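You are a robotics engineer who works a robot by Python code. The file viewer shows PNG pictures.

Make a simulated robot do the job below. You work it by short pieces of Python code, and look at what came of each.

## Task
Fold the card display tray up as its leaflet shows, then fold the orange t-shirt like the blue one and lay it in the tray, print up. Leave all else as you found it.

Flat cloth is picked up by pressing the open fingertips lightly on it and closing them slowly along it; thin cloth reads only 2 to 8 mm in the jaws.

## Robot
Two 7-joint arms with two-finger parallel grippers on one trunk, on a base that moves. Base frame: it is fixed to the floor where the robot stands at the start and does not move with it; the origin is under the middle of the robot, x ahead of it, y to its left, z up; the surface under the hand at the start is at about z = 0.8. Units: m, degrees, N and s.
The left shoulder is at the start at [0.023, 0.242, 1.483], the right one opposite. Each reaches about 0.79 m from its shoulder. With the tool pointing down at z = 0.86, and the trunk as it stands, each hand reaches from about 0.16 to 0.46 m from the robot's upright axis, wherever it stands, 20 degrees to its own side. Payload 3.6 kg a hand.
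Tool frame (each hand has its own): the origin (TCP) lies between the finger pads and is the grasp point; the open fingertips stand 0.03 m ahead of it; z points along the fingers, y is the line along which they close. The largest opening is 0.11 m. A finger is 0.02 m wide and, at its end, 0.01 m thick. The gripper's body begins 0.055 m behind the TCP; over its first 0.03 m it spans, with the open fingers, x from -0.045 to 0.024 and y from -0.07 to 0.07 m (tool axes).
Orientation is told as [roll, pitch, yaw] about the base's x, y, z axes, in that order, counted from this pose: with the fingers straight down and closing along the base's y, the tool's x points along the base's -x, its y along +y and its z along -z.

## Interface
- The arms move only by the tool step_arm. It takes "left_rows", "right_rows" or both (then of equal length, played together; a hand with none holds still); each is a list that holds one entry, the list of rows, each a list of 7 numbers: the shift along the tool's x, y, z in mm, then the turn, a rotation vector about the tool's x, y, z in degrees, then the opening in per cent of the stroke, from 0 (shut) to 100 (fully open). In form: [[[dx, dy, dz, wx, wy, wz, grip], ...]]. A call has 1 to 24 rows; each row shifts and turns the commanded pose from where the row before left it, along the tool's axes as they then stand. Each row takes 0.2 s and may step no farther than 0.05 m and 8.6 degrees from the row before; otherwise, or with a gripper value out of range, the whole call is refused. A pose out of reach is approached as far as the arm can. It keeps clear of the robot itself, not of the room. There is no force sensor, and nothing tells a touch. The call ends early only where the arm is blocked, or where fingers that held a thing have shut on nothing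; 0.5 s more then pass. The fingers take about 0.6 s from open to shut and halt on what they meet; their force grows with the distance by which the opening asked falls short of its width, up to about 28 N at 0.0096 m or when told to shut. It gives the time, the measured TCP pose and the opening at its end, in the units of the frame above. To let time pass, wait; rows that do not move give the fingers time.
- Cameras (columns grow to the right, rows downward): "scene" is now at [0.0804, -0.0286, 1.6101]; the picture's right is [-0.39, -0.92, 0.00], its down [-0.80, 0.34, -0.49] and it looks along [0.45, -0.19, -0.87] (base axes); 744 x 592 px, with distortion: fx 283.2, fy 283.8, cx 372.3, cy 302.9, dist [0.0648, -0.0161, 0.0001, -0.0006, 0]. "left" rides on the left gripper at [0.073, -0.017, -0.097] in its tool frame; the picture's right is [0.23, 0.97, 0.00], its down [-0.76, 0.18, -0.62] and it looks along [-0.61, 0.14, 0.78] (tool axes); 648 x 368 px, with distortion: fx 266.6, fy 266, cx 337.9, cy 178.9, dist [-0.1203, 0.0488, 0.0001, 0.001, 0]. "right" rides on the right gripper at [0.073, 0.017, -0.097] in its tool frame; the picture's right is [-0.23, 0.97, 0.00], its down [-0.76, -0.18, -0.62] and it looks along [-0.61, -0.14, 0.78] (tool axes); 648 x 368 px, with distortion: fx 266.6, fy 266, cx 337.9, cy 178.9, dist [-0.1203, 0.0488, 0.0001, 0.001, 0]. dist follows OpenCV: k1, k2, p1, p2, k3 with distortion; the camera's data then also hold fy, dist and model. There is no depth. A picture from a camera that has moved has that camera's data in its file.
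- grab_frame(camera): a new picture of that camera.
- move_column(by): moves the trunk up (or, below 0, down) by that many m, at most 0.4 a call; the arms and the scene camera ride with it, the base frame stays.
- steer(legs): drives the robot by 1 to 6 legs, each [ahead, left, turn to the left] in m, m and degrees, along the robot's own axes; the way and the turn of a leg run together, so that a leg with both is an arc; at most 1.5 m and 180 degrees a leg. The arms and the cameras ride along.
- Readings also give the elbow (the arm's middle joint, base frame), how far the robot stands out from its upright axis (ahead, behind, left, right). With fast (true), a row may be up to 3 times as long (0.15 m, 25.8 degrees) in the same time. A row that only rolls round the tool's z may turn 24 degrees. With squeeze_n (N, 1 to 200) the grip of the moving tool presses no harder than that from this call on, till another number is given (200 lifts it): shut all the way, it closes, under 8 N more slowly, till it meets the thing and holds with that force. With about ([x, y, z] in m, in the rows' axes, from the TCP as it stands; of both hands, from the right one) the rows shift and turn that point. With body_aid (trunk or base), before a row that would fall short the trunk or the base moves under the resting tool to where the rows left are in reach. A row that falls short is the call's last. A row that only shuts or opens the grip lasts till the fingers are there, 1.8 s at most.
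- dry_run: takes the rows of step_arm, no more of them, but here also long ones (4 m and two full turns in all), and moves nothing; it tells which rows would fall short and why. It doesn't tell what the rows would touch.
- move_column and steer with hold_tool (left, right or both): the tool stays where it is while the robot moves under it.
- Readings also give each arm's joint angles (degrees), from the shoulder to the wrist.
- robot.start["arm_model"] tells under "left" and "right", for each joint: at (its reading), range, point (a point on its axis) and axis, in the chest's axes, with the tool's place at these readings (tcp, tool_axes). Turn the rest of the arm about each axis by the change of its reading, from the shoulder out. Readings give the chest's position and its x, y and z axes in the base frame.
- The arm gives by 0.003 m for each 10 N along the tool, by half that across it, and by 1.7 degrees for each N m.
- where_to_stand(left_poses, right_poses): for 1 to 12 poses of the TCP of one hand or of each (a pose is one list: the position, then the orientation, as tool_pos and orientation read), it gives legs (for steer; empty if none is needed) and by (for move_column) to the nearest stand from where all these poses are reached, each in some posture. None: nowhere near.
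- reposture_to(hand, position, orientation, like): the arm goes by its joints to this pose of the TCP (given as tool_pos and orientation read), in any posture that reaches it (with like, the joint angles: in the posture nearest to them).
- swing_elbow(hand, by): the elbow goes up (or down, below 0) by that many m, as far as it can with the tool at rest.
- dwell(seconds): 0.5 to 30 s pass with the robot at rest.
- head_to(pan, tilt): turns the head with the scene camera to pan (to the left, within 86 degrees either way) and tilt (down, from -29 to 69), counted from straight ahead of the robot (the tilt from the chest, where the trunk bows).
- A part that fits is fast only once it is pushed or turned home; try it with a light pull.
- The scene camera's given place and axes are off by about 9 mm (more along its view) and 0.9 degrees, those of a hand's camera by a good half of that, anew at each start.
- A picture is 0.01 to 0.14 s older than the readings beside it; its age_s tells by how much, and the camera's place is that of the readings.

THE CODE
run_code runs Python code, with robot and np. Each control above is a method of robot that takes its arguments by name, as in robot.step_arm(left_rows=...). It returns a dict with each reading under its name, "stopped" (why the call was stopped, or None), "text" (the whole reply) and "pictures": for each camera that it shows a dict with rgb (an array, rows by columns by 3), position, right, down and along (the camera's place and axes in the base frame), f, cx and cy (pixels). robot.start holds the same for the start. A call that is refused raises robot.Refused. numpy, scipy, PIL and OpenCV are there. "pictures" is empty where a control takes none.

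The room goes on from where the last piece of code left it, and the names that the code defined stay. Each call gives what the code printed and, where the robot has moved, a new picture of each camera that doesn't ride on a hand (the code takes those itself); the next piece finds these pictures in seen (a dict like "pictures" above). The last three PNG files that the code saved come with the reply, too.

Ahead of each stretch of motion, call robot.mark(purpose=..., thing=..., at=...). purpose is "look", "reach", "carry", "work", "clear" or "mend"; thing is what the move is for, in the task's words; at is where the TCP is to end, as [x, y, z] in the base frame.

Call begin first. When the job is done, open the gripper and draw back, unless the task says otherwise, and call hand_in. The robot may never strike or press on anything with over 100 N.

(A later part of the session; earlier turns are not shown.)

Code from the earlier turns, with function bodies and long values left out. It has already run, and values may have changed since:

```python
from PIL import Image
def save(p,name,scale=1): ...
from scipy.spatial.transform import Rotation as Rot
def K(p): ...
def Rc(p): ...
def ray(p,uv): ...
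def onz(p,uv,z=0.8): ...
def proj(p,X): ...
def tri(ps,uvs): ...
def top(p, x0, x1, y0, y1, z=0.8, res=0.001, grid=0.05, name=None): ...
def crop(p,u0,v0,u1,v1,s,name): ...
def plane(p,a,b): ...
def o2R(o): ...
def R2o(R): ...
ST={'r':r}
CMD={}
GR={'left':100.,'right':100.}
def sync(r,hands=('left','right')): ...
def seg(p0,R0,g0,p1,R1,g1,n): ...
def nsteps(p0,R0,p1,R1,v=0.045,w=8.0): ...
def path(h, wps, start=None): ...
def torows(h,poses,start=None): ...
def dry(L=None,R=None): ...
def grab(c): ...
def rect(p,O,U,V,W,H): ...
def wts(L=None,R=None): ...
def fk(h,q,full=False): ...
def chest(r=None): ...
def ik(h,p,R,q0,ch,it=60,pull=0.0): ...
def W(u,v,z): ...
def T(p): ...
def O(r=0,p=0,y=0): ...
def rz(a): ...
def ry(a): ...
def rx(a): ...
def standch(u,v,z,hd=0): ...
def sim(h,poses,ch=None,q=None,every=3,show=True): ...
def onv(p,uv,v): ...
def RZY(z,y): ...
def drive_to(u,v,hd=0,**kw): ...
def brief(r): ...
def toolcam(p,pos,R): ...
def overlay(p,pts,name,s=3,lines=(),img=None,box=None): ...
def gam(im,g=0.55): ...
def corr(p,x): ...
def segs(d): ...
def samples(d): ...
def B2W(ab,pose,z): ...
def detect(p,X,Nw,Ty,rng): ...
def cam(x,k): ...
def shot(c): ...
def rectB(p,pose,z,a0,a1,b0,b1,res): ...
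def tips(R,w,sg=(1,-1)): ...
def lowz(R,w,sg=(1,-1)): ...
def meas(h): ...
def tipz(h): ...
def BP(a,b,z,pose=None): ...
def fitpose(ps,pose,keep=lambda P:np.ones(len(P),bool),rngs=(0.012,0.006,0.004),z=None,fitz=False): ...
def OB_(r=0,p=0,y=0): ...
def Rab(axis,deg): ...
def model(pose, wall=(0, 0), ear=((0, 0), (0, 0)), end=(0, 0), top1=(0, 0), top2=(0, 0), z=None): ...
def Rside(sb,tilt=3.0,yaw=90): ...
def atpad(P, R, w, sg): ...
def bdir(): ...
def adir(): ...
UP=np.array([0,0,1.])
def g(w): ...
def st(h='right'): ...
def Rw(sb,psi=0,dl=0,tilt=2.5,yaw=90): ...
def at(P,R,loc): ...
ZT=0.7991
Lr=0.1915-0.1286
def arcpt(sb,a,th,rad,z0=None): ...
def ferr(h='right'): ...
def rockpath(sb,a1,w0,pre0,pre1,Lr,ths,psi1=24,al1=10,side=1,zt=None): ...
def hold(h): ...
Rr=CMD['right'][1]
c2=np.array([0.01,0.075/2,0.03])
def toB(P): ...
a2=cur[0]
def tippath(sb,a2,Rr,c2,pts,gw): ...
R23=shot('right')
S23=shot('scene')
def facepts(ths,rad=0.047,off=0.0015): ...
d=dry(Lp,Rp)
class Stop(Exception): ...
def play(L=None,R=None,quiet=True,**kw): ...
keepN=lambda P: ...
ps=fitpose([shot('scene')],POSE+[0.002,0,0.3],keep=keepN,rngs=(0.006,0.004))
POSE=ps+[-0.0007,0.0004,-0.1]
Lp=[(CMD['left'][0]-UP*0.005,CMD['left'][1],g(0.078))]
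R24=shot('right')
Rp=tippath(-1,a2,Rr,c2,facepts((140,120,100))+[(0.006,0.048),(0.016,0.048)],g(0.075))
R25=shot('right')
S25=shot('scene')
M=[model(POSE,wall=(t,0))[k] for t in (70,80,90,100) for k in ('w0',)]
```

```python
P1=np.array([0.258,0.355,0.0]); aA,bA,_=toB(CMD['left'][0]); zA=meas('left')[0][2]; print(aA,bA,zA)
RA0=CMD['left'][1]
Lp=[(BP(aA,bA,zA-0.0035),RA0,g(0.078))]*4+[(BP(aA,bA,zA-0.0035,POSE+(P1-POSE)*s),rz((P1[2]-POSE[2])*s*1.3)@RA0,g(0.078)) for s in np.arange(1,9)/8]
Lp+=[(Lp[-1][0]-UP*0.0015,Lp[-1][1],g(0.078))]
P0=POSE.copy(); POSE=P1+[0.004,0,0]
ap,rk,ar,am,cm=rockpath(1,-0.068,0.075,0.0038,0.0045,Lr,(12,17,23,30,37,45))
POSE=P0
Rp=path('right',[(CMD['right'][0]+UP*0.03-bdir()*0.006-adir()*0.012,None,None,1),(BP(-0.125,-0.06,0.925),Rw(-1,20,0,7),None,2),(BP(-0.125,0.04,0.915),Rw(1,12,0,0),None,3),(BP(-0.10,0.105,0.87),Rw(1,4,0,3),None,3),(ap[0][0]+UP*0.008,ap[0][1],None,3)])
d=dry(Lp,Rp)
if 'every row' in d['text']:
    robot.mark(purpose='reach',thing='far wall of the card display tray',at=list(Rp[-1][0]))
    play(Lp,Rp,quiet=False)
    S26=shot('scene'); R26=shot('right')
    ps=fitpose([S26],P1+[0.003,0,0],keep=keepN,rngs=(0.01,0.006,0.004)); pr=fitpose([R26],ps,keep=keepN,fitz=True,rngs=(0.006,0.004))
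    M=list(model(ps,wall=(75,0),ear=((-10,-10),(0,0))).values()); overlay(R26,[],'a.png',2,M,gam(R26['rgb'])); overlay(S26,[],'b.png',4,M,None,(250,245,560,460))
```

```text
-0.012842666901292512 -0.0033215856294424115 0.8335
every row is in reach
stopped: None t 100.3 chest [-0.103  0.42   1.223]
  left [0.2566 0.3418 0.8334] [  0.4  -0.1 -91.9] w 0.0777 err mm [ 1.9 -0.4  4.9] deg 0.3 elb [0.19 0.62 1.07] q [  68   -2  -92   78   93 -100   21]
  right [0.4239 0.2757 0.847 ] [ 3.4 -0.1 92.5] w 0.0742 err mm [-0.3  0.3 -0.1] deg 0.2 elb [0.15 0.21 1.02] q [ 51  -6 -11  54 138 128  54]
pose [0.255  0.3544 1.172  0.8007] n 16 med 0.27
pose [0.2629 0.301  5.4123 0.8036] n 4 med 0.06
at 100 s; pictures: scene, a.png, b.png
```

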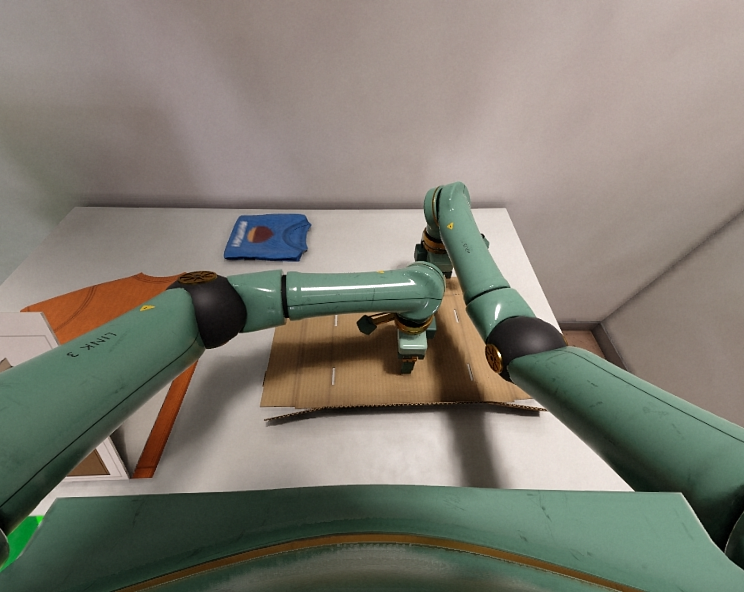

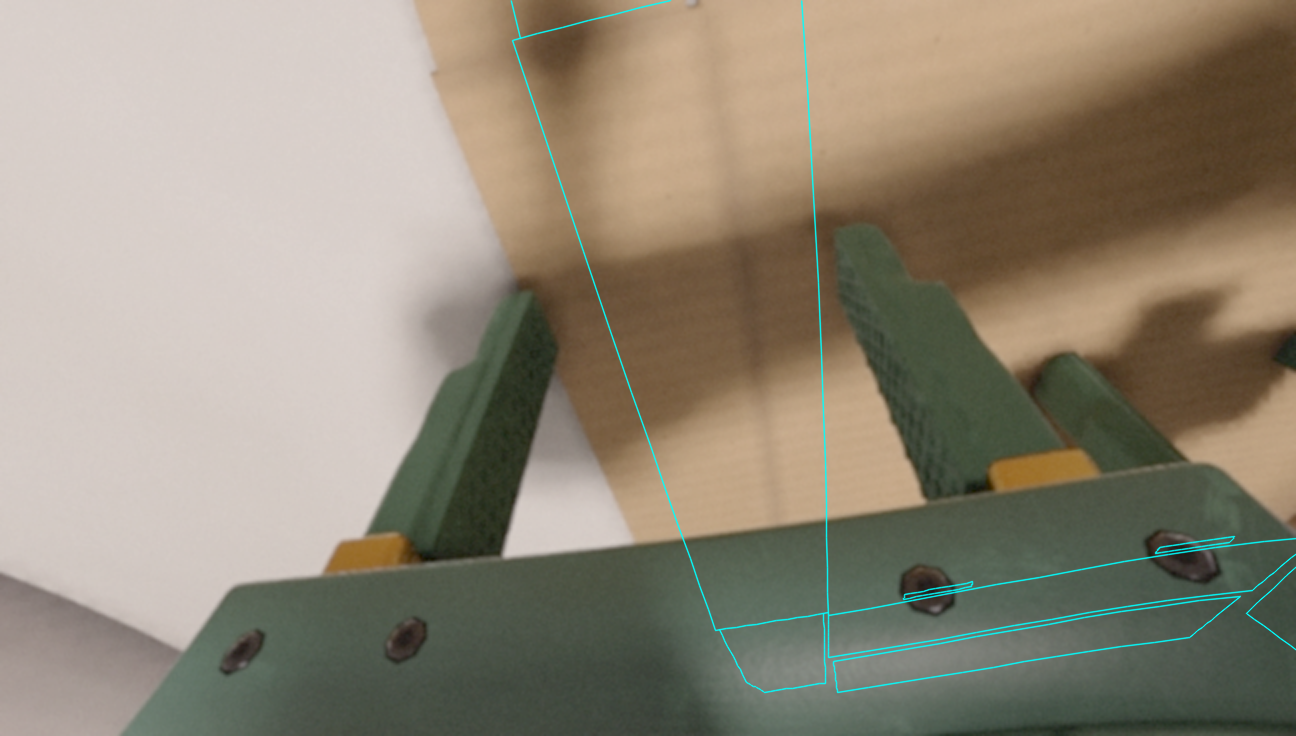

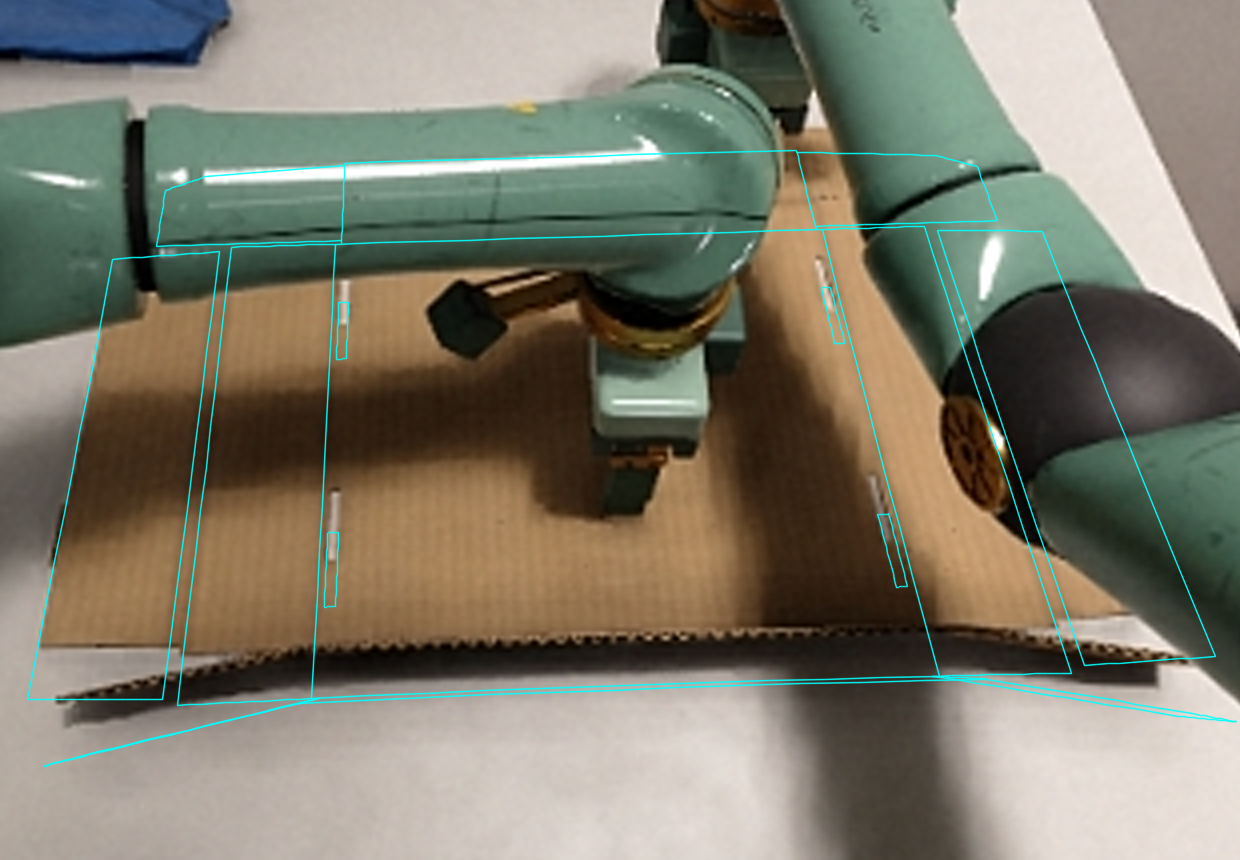

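```python
ps=fitpose([S26],[0.278,0.3544,1.2],keep=keepN,rngs=(0.006,0.004)); pr=fitpose([R26],ps,keep=keepN,fitz=True,rngs=(0.006,0.004))
M=list(model(ps,wall=(75,0),ear=((-10,-10),(0,0))).values()); overlay(R26,[],'a.png',2,M,gam(R26['rgb'])); overlay(S26,[],'b.png',4,M,None,(250,245,560,460))
POSE=ps+[-0.0007,0.0004,-0.1]
ap,rk,ar,am,cm=rockpath(1,-0.068,0.075,0.0038,0.0045,Lr,(12,17,23,30,37,45),al1=6)
dry(hold('left'),path('right',ap)+rk+ar)
```

```text
pose [0.2768 0.3541 1.32   0.8007] n 19 med 0.2
pose [0.2757 0.3472 1.0856 0.8008] n 12 med 0.13
every row is in reach
at 100 s; pictures: scene, a.png, b.png
```

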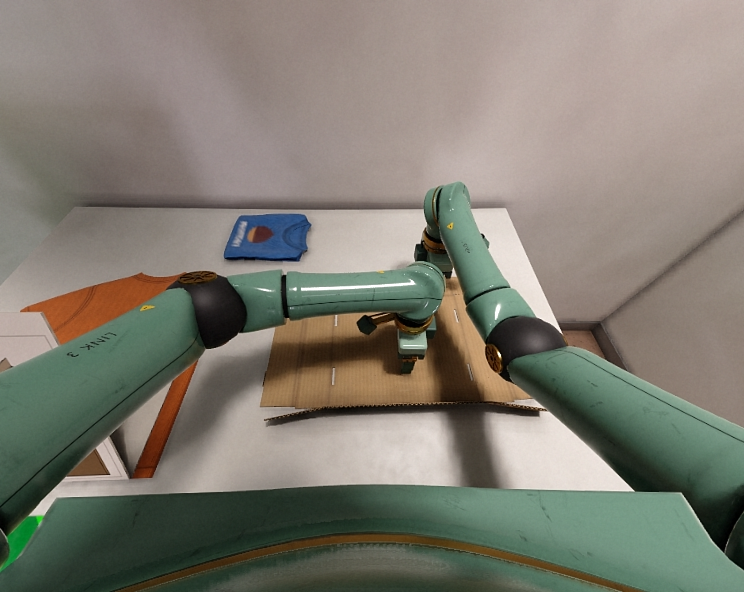

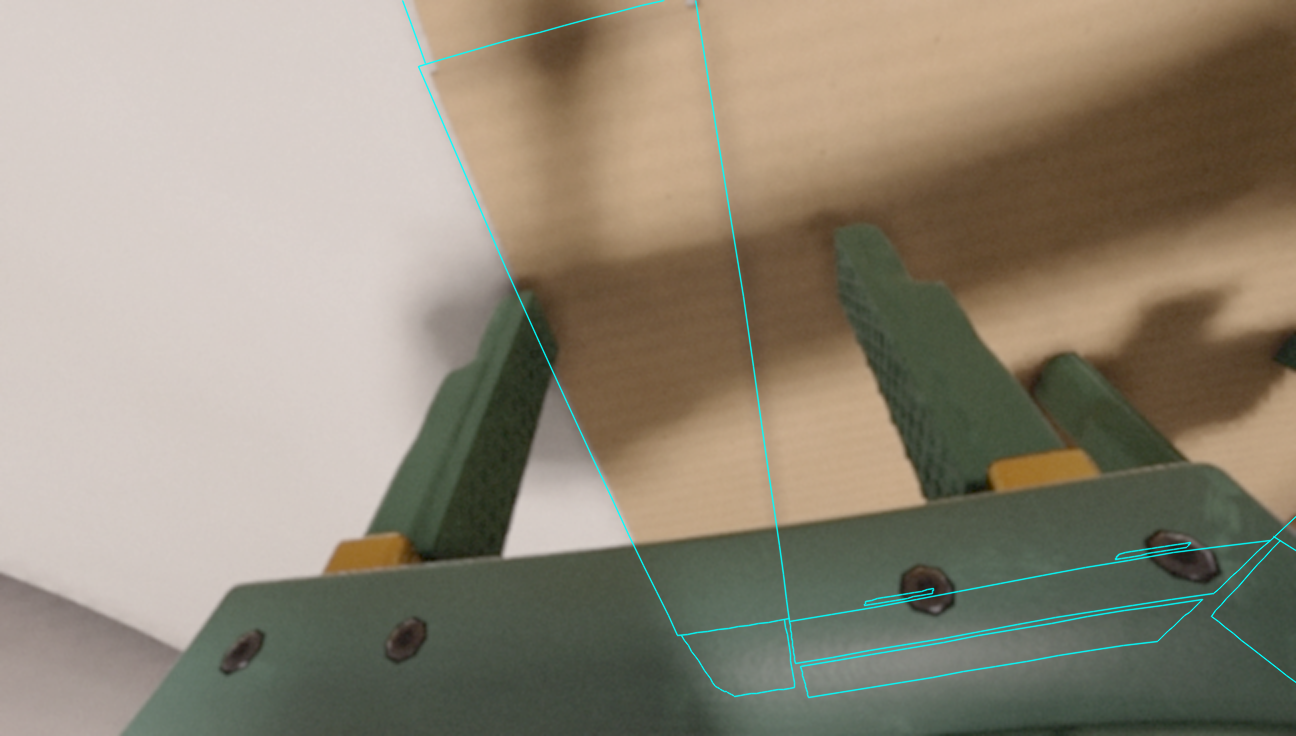

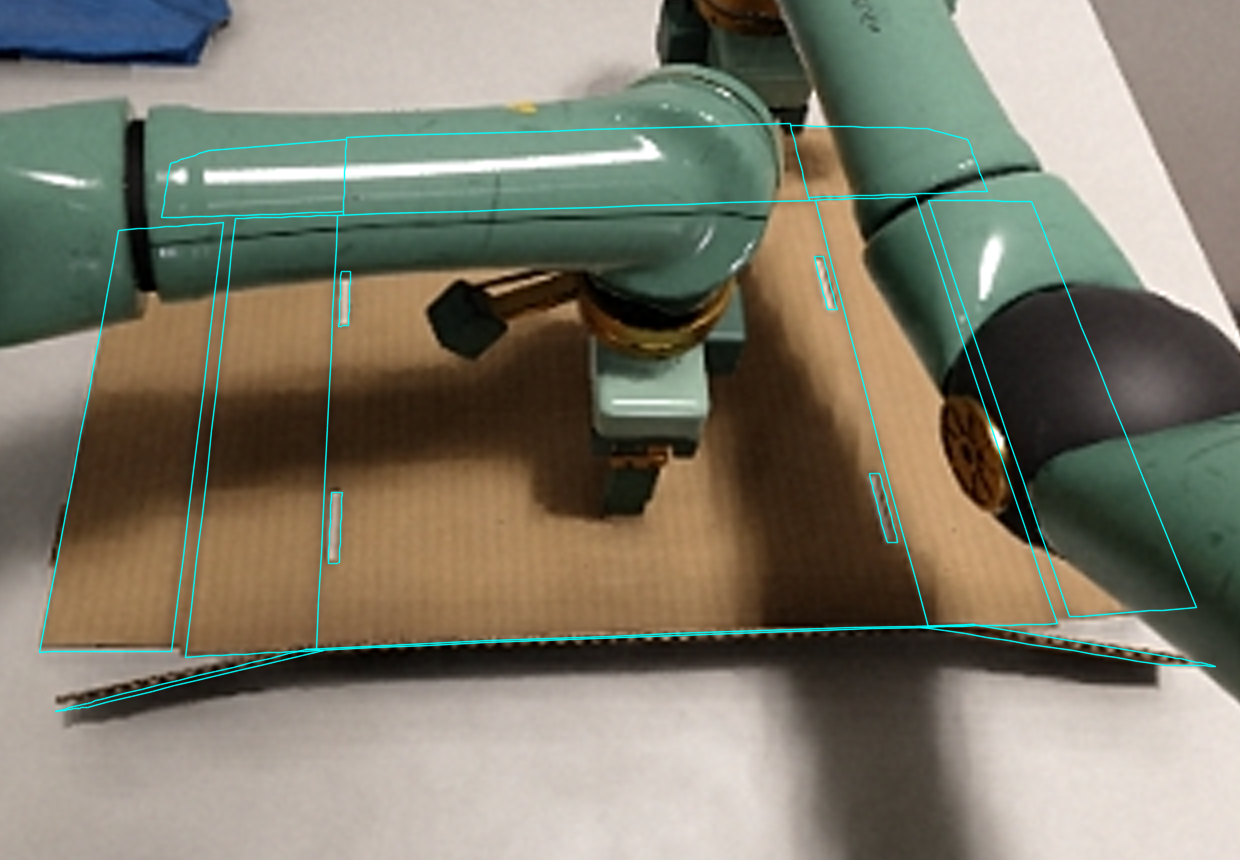

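```python
POSE=np.array([0.2757,0.355,1.1])
ap,rk,ar,am,cm=rockpath(1,-0.068,0.075,0.0036,0.0042,Lr,(12,17,23,30,37,45),al1=6)
Lp=[(meas('left')[0]-UP*0.005+bdir()*0.0008,OB_(0,0,-92.5),g(0.078))]
robot.mark(purpose='work',thing='far wall of the card display tray',at=list(ar[-1][0]))
play(Lp,path('right',ap)); st(); st('left')
if ferr()>0.0015:
    r=play(hold('left'),rk+ar); st(); st('left')
R27=shot('right'); S27=shot('scene')
M=list(model(POSE,wall=(75,40)).values()); overlay(R27,[],'a.png',2,M,gam(R27['rgb'])); overlay(S27,[],'b.png',4,M,None,(250,245,560,460))
```

```text
w 0.0755 err [ 1.2 -0.7  0.9] tip [np.float64(0.8031), np.float64(0.7995)] rot [ 0.  -0.7  0.1] t 101.9
w 0.0775 err [-1.1 -0.9  4.9] tip [np.float64(0.8035), np.float64(0.803)] rot [-0.1 -0.3 -0.1] t 101.9
at 102 s; pictures: scene, a.png, b.png
```

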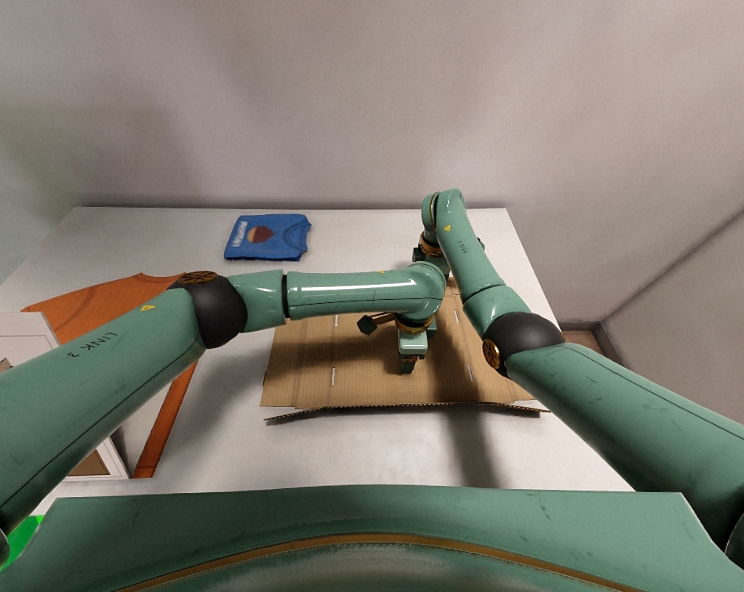

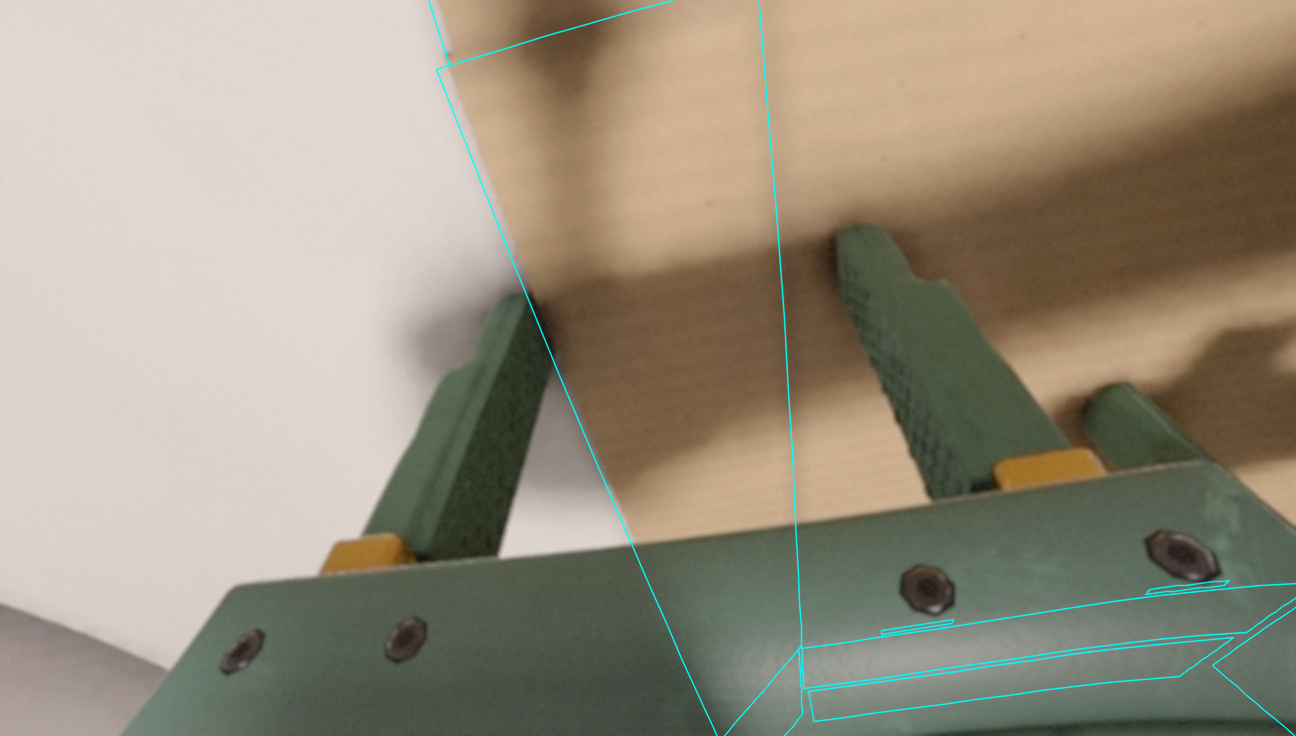

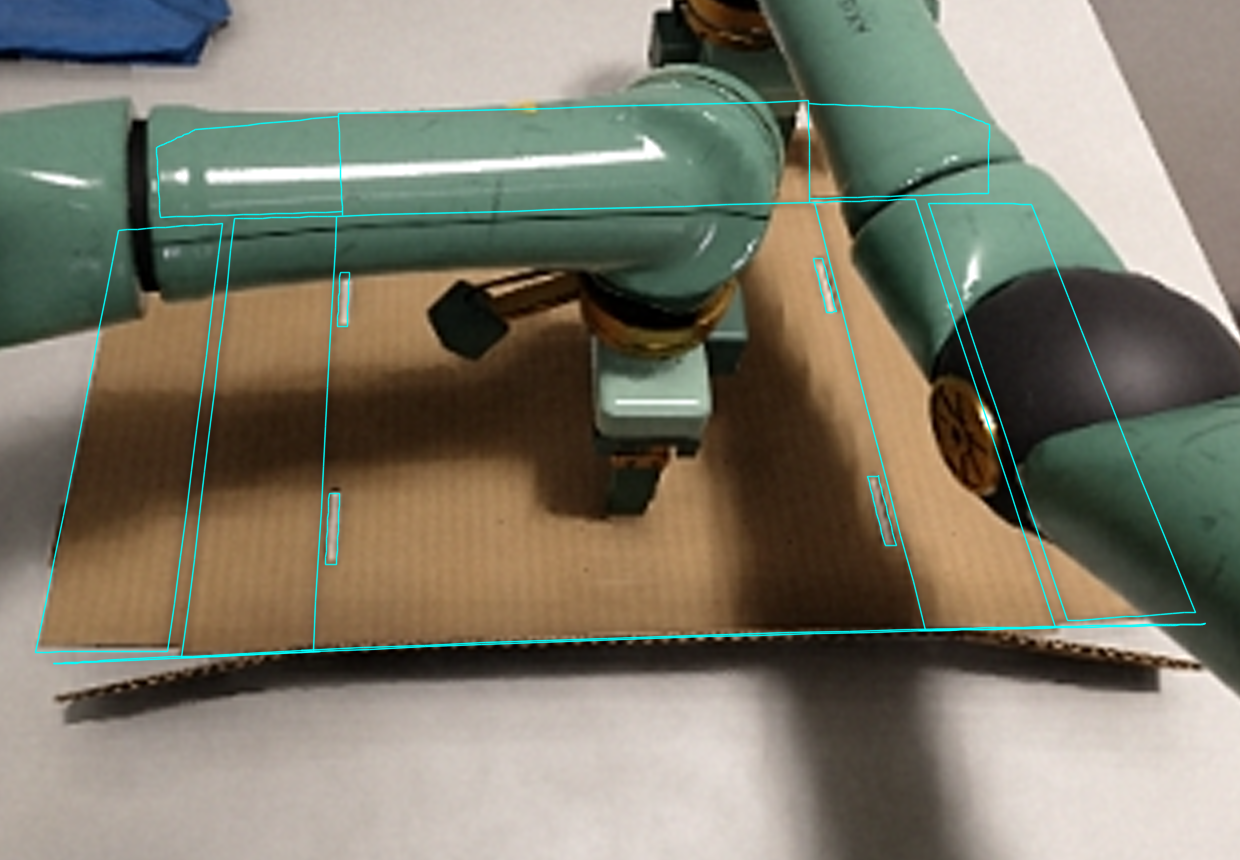

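```python
ap,rk,ar,am,cm=rockpath(1,-0.068,0.075,0.0038,0.0048,Lr,(12,17,23,30,37,45),al1=6)
r=play(hold('left'),rk+ar); st(); st('left')
R27=shot('right'); S27=shot('scene')
M=list(model(POSE,wall=(75,40)).values()); overlay(R27,[],'a.png',2,M,gam(R27['rgb'])); overlay(S27,[],'b.png',4,M,None,(250,245,560,460))
```

```text
w 0.0742 err [-0.  -0.2 -0.4] tip [np.float64(0.8395), np.float64(0.831)] rot [-0.1  0.  -0. ] t 105.2
w 0.0779 err [-1.3 -1.1  4.9] tip [np.float64(0.8034), np.float64(0.8031)] rot [-0.1 -0.2 -0.1] t 105.2
at 105 s; pictures: scene, a.png, b.png
```

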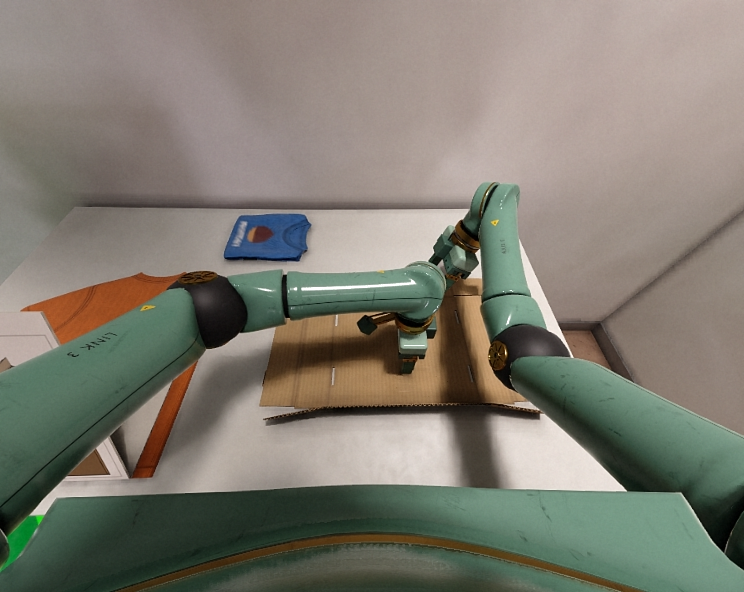

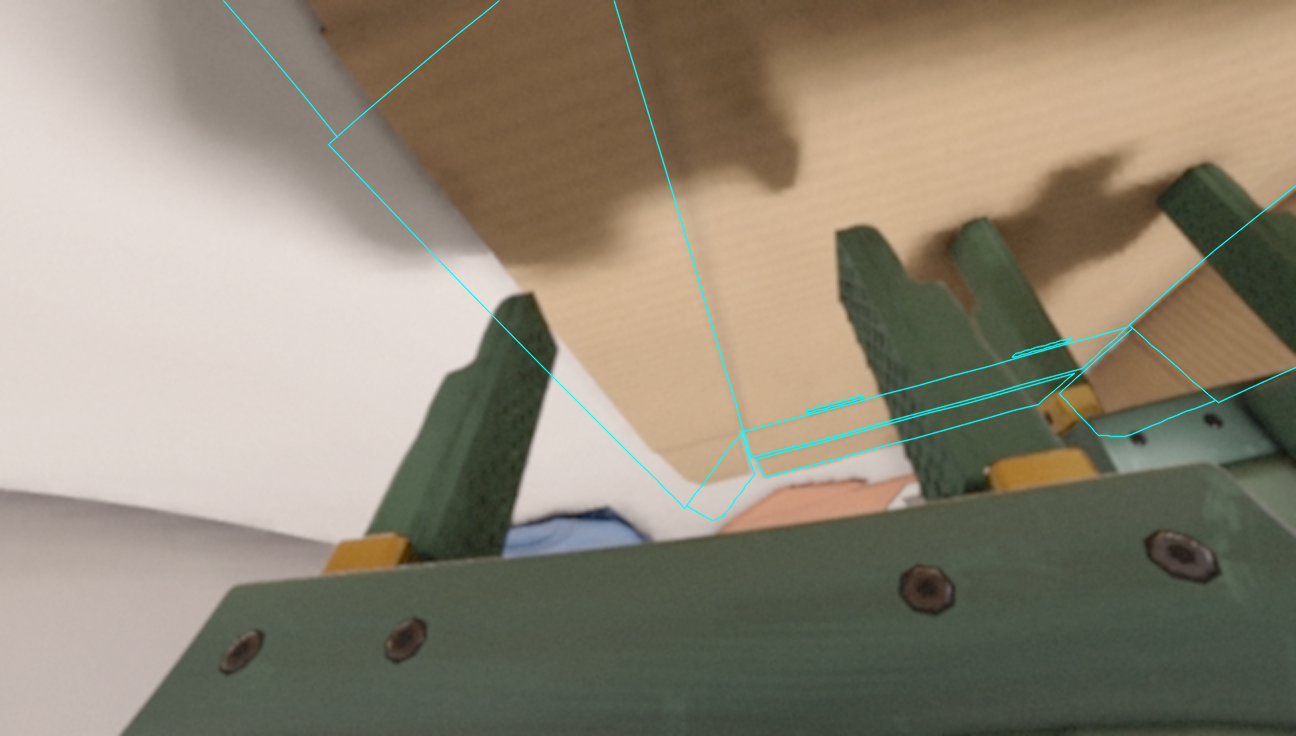

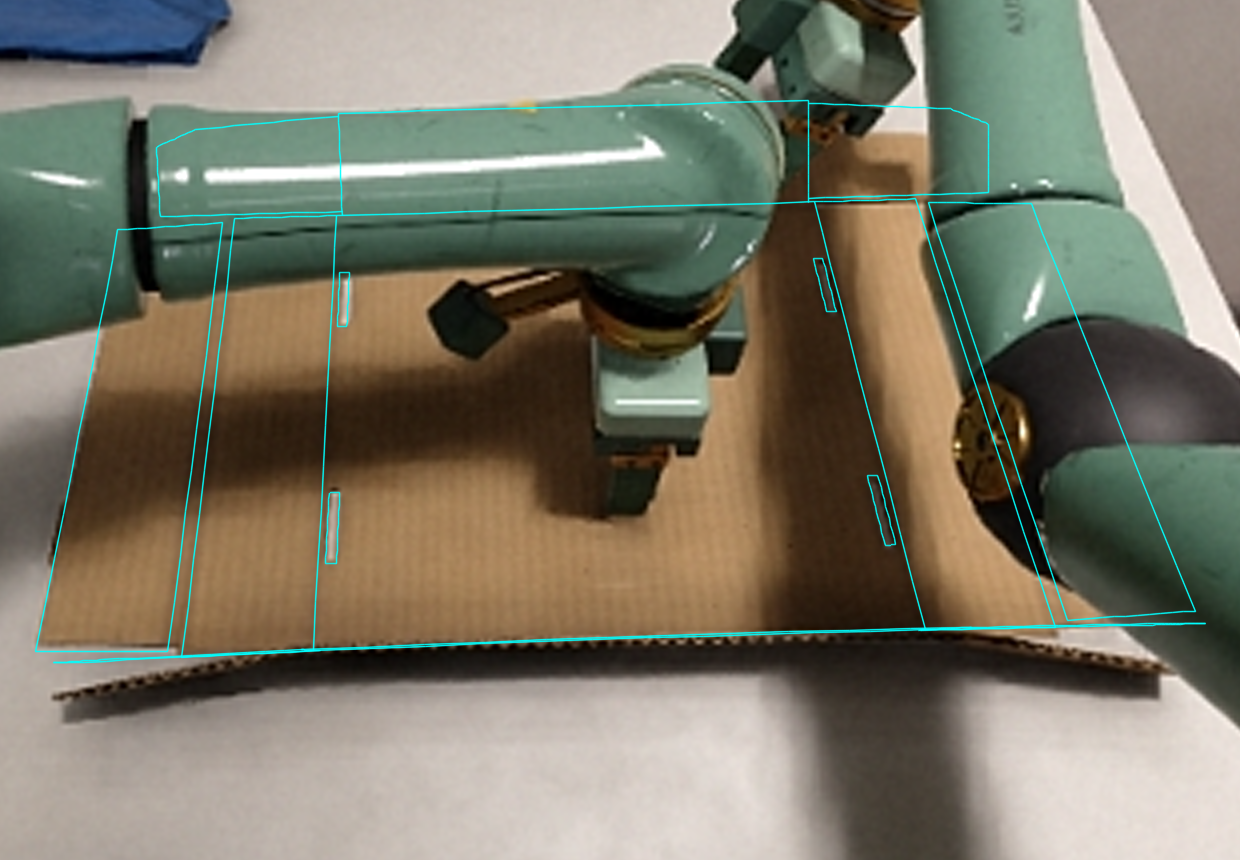

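```python
pr=fitpose([R27],POSE+[-0.002,0,-0.5],keep=lambda P:(P[:,1]>-0.10),fitz=False,rngs=(0.005,0.004)); ps=fitpose([S27],POSE,keep=keepN,rngs=(0.005,0.004))
POSE=np.array([ps[0]-0.001,0.355,ps[2]-0.2])
def load(h='right',ax=None):
    p,R,w=meas(h); return float(Rot.from_matrix(R@CMD[h][1].T).as_rotvec(degrees=True)@(adir() if ax is None else ax))
def rock2(sb,a1,w0,psi1=26,al1=7,dl0=1.3):
    sg=-sb; c1=[-0.01,sg*w0/2,0.03]; dl=dl0*sb; e=0.1286+Lr; R0_=Rw(sb,0,dl,3.2)
    ap=[(at(BP(a1,sb*(e+0.006),ZT+0.008),R0_,c1),R0_,g(w0),2),(at(BP(a1,sb*(e+0.004),ZT),R0_,c1),R0_,g(w0),1),(at(BP(a1,sb*(e+0.001),ZT-0.0006),R0_,c1),R0_,g(w0),1),(at(BP(a1,sb*(e-0.003),ZT-0.0006),R0_,c1),R0_,g(w0),2)]
    def rk(f,pre):
        Rq=Rw(sb,psi1*f,dl,3.2+(al1-3.2)*f*f); h1=(Rq@np.array(c1))[2]-lowz(Rq,w0,(sg,))+0.0004
        return (at(arcpt(sb,a1,np.degrees(np.arcsin(h1/Lr)),Lr-pre),Rq,c1),Rq,g(w0))
    Rq=Rw(sb,psi1,0,al1); cm=[0,sg*w0/2,0.03-0.01*np.tan(np.radians(psi1))]; am=a1-0.01/np.cos(np.radians(psi1))
    ar=lambda th,pre:(at(arcpt(sb,am,th,Lr-pre),Rq,cm),Rq,g(w0))
    return ap,rk,ar
for a1 in (-0.035,-0.045,-0.055):
    ap,rk,ar=rock2(1,a1,0.075)
    print(a1); d=dry(hold('left'),path('right',ap)+[rk(f,0.004) for f in (.25,.5,.75,1)]+[ar(t,0.004) for t in (13,20,30,45,55)])
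    if 'every row' in d['text']: break
```

```text
pose [0.2725 0.3591 0.3806 0.8007] n 45 med 0.25
pose [0.2733 0.3529 0.5346 0.8007] n 12 med 0.27
-0.035
every row is in reach
at 105 s; pictures: scene
```

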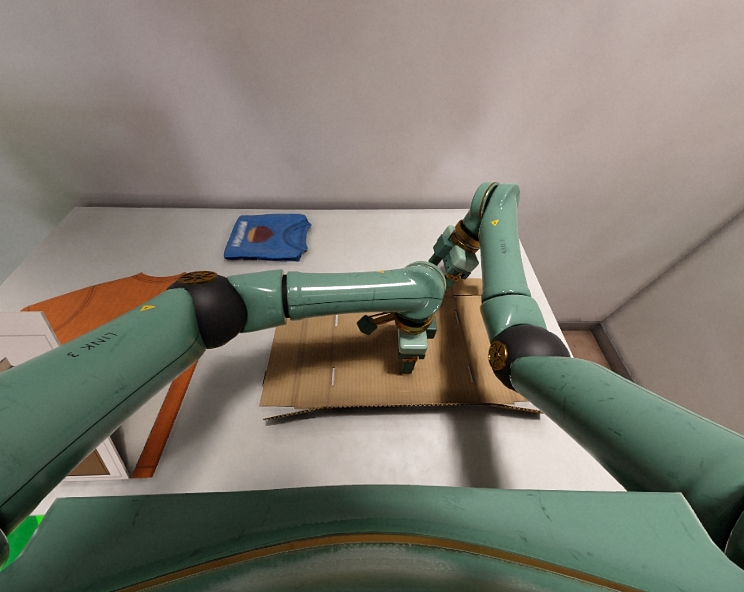

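```python
ap,rk,ar=rock2(1,-0.045,0.075)
robot.mark(purpose='mend',thing='far wall of the card display tray',at=list(ap[-1][0]))
play(hold('left'),path('right',ap)); st(); st('left')
pre=0.003; LOG=[]
def feed():
    global pre
    l=-load(); pre+=float(np.clip((0.8-l)*0.0025,-0.0005,0.0015)); print('   load',round(l,2),'pre',round(pre,4)); return l
robot.mark(purpose='work',thing='far wall of the card display tray',at=list(ar(45,0.004)[0]))
for stage in ([('r',.25),('r',.5)],[('r',.75),('r',1)],[('a',13),('a',19)],[('a',26),('a',34),('a',43)]):
    if feed()<0.2: break
    play(hold('left'),[(rk if k=='r' else ar)(v,pre) for k,v in stage]); st(); LOG.append(shot('right'))
st('left')
Image.fromarray(np.vstack([overlay(l,[],None,2,[],gam(l['rgb']),(100,0,500,280)) for l in LOG[:2]])).save('a.png')
overlay(LOG[-1],[],'b.png',2,list(model(POSE,wall=(75,40)).values()),gam(LOG[-1]['rgb']))
```

```text
w 0.0757 err [ 3.2 -0.5 -0.2] tip [np.float64(0.8021), np.float64(0.7982)] rot [-0.1 -0.5  0.2] t 107.2
w 0.0779 err [-1.3 -1.1  4.9] tip [np.float64(0.8034), np.float64(0.8031)] rot [-0.2 -0.2 -0.1] t 107.2
   load 0.5 pre 0.0037
w 0.0758 err [ 2.3 -0.5 -0.4] tip [np.float64(0.8043), np.float64(0.7992)] rot [-0.4 -0.6 -0.3] t 108.0
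   load 0.64 pre 0.0041
w 0.0755 err [ 2.3 -1.2 -0.7] tip [np.float64(0.8079), np.float64(0.7984)] rot [-0.1 -0.3 -0.2] t 108.8
   load 0.34 pre 0.0053
w 0.076 err [ 3.1 -1.8 -1.5] tip [np.float64(0.8166), np.float64(0.8069)] rot [-0.4 -0.3 -0.2] t 109.6
   load 0.32 pre 0.0065
w 0.0763 err [ 3.5 -2.1  1.5] tip [np.float64(0.8387), np.float64(0.8302)] rot [-0.6 -1.1 -0.3] t 110.6
w 0.077 err [-2.5 -1.4  5.1] tip [np.float64(0.8036), np.float64(0.8033)] rot [-0.1 -0.2  0. ] t 110.6
at 111 s; pictures: scene, a.png, b.png
```

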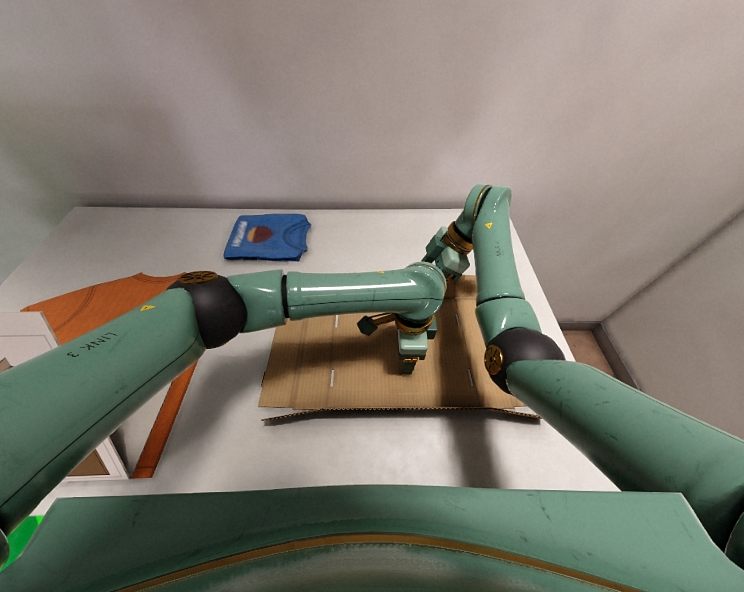

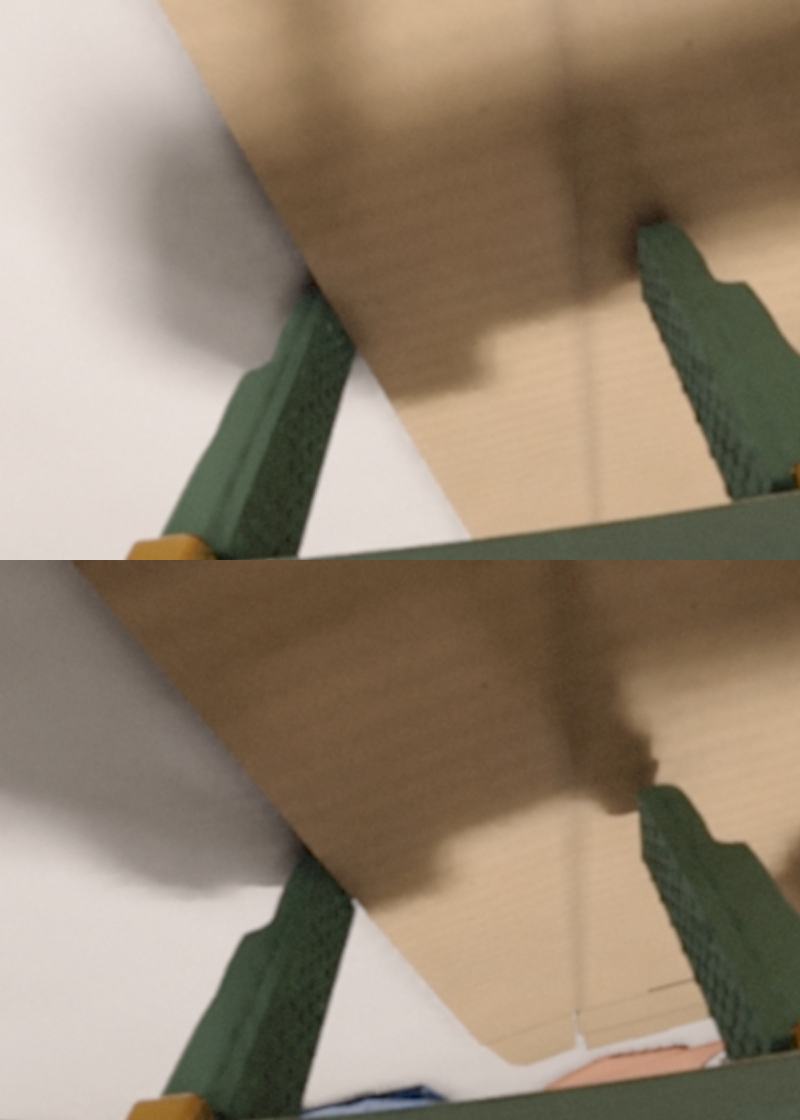

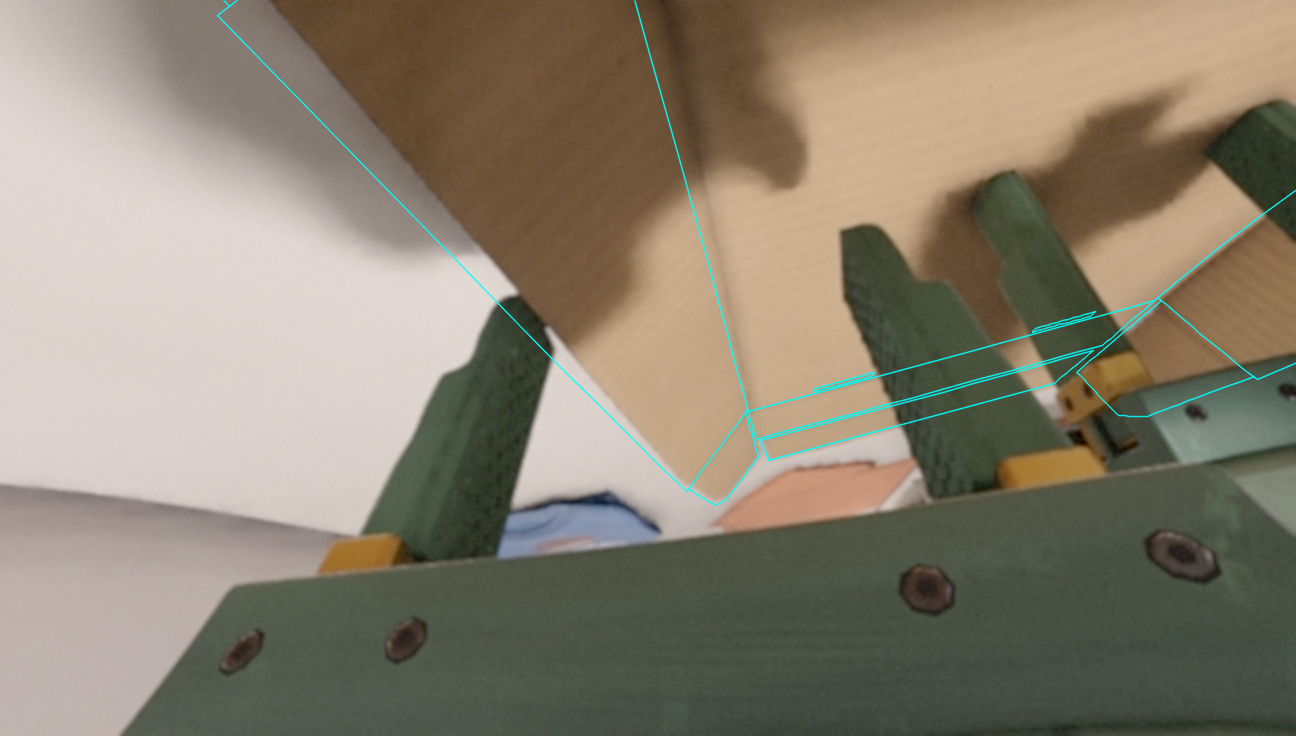

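```python
POSE=POSE+[-0.0035,0,-0.2]
Rr=CMD['right'][1]; c2=np.array([0.01,-0.075/2,0.03]); cur=toB(CMD['right'][0]+Rr@c2); print(cur,toB(meas('right')[0]+meas('right')[1]@c2))
pts=[(0.039,0.037),(0.033,0.042),(0.022,0.045),(0.010,0.046)]+facepts((95,112,127,139,147,149,149,149,149)); aa=[cur[0],cur[0],cur[0]-0.006,cur[0]-0.016,cur[0]-0.026,cur[0]-0.032]+[cur[0]-0.032]*7
Rp=[tippath(1,a_,Rr,c2,[p_],g(0.075))[0] for a_,p_ in zip(aa,pts)]; a2=aa[-1]
Lp=[(CMD['left'][0]-bdir()*0.0015,CMD['left'][1],GR['left'])]
d=dry(Lp,Rp)
if 'every row' in d['text']:
    robot.mark(purpose='work',thing='far wall of the card display tray',at=list(Rp[-1][0]))
    play(Lp,Rp); st(); st('left'); R28=shot('right')
    Rp=tippath(1,a2,Rr,c2,facepts((130,110,90))+[(0.016,0.049),(0.028,0.052)],g(0.075))
    robot.mark(purpose='clear',thing='far wall of the card display tray',at=list(Rp[-1][0]))
    play(hold('left'),Rp); st(); R29=shot('right'); S29=shot('scene')
    M=[model(POSE,wall=(0,t))[k] for t in (130,140,150) for k in ('w1',)]; overlay(R28,[],'a.png',2,M,gam(R28['rgb']))
    M=[model(POSE,wall=(0,t))[k] for t in (60,70,80) for k in ('w1',)]; overlay(R29,[],'b.png',2,M,gam(R29['rgb']))
```

```text
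[-0.06239455  0.17250228  0.82886601] [-0.06503797  0.17668132  0.83094035]
every row is in reach
w 0.0744 err [ 1.  -0.3  2.9] tip [np.float64(0.8386), np.float64(0.8298)] rot [ 0.2 -0.8 -0. ] t 113.3
w 0.0777 err [-2.4 -2.9  5. ] tip [np.float64(0.8035), np.float64(0.8032)] rot [-0.4 -0.2 -0.4] t 113.3
w 0.0742 err [-0.1  0.2  0. ] tip [np.float64(0.8602), np.float64(0.8503)] rot [0.  0.  0.1] t 114.7
at 115 s; pictures: scene, a.png, b.png
```

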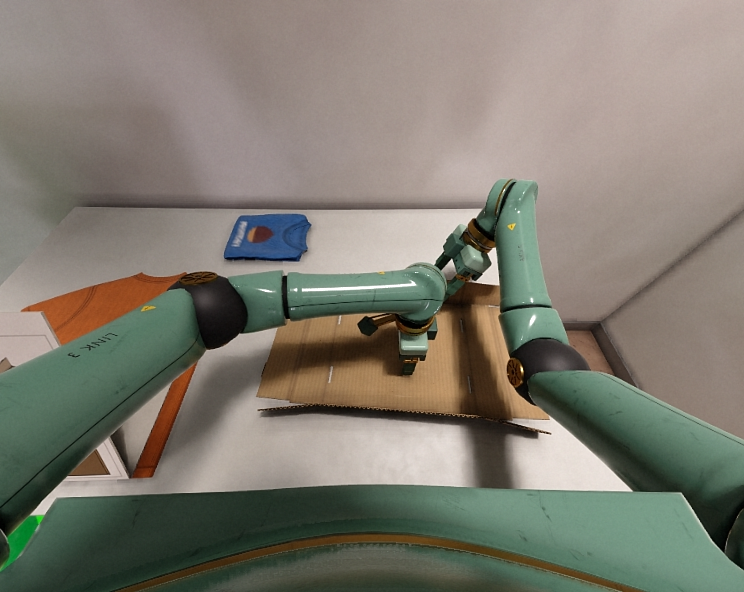

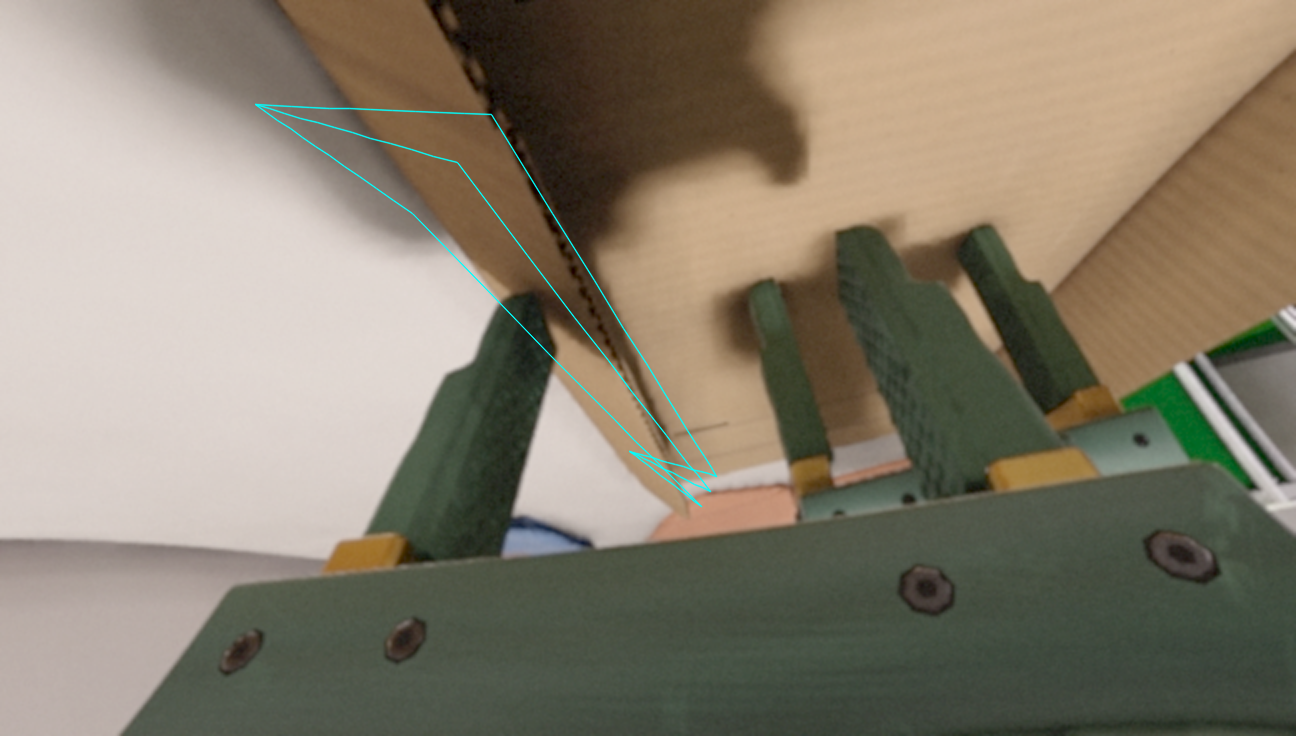

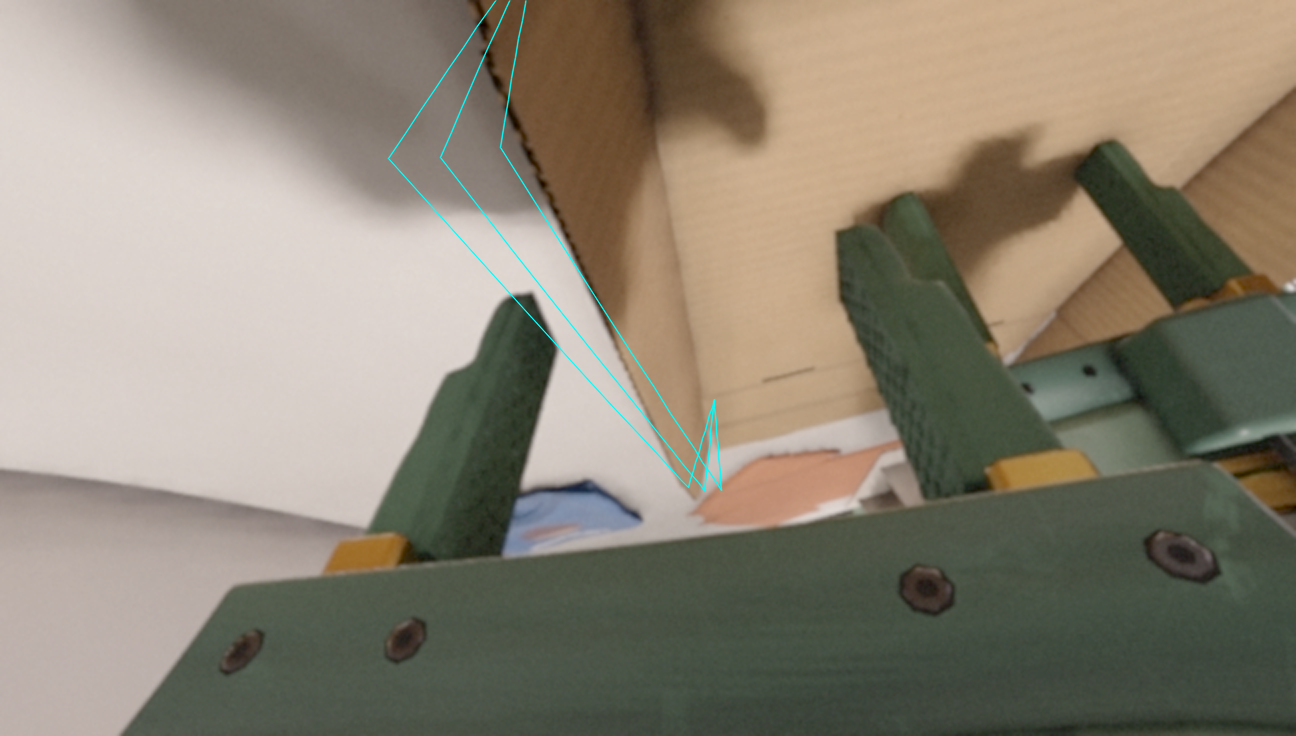

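```python
keepF=lambda P:np.abs(P[:,1])<0.126
L29=shot('left')
# slots seen in the scene picture
crop(S29,250,270,560,450,5,'c.png')
ps=fitpose([S29],[0.267,0.35,-4.5],keep=keepF,rngs=(0.012,0.008,0.005,0.004))
M=list(model(ps,wall=(74,72),ear=((-10,-10),(-5,-5))).values()); overlay(R29,[],'a.png',2,M,gam(R29['rgb'])); overlay(S29,[],'b.png',5,M,None,(250,270,560,450))
```

```text
pose [ 0.2661  0.3528 -5.1928  0.8007] n 28 med 0.24
at 115 s; pictures: c.png, a.png, b.png
```

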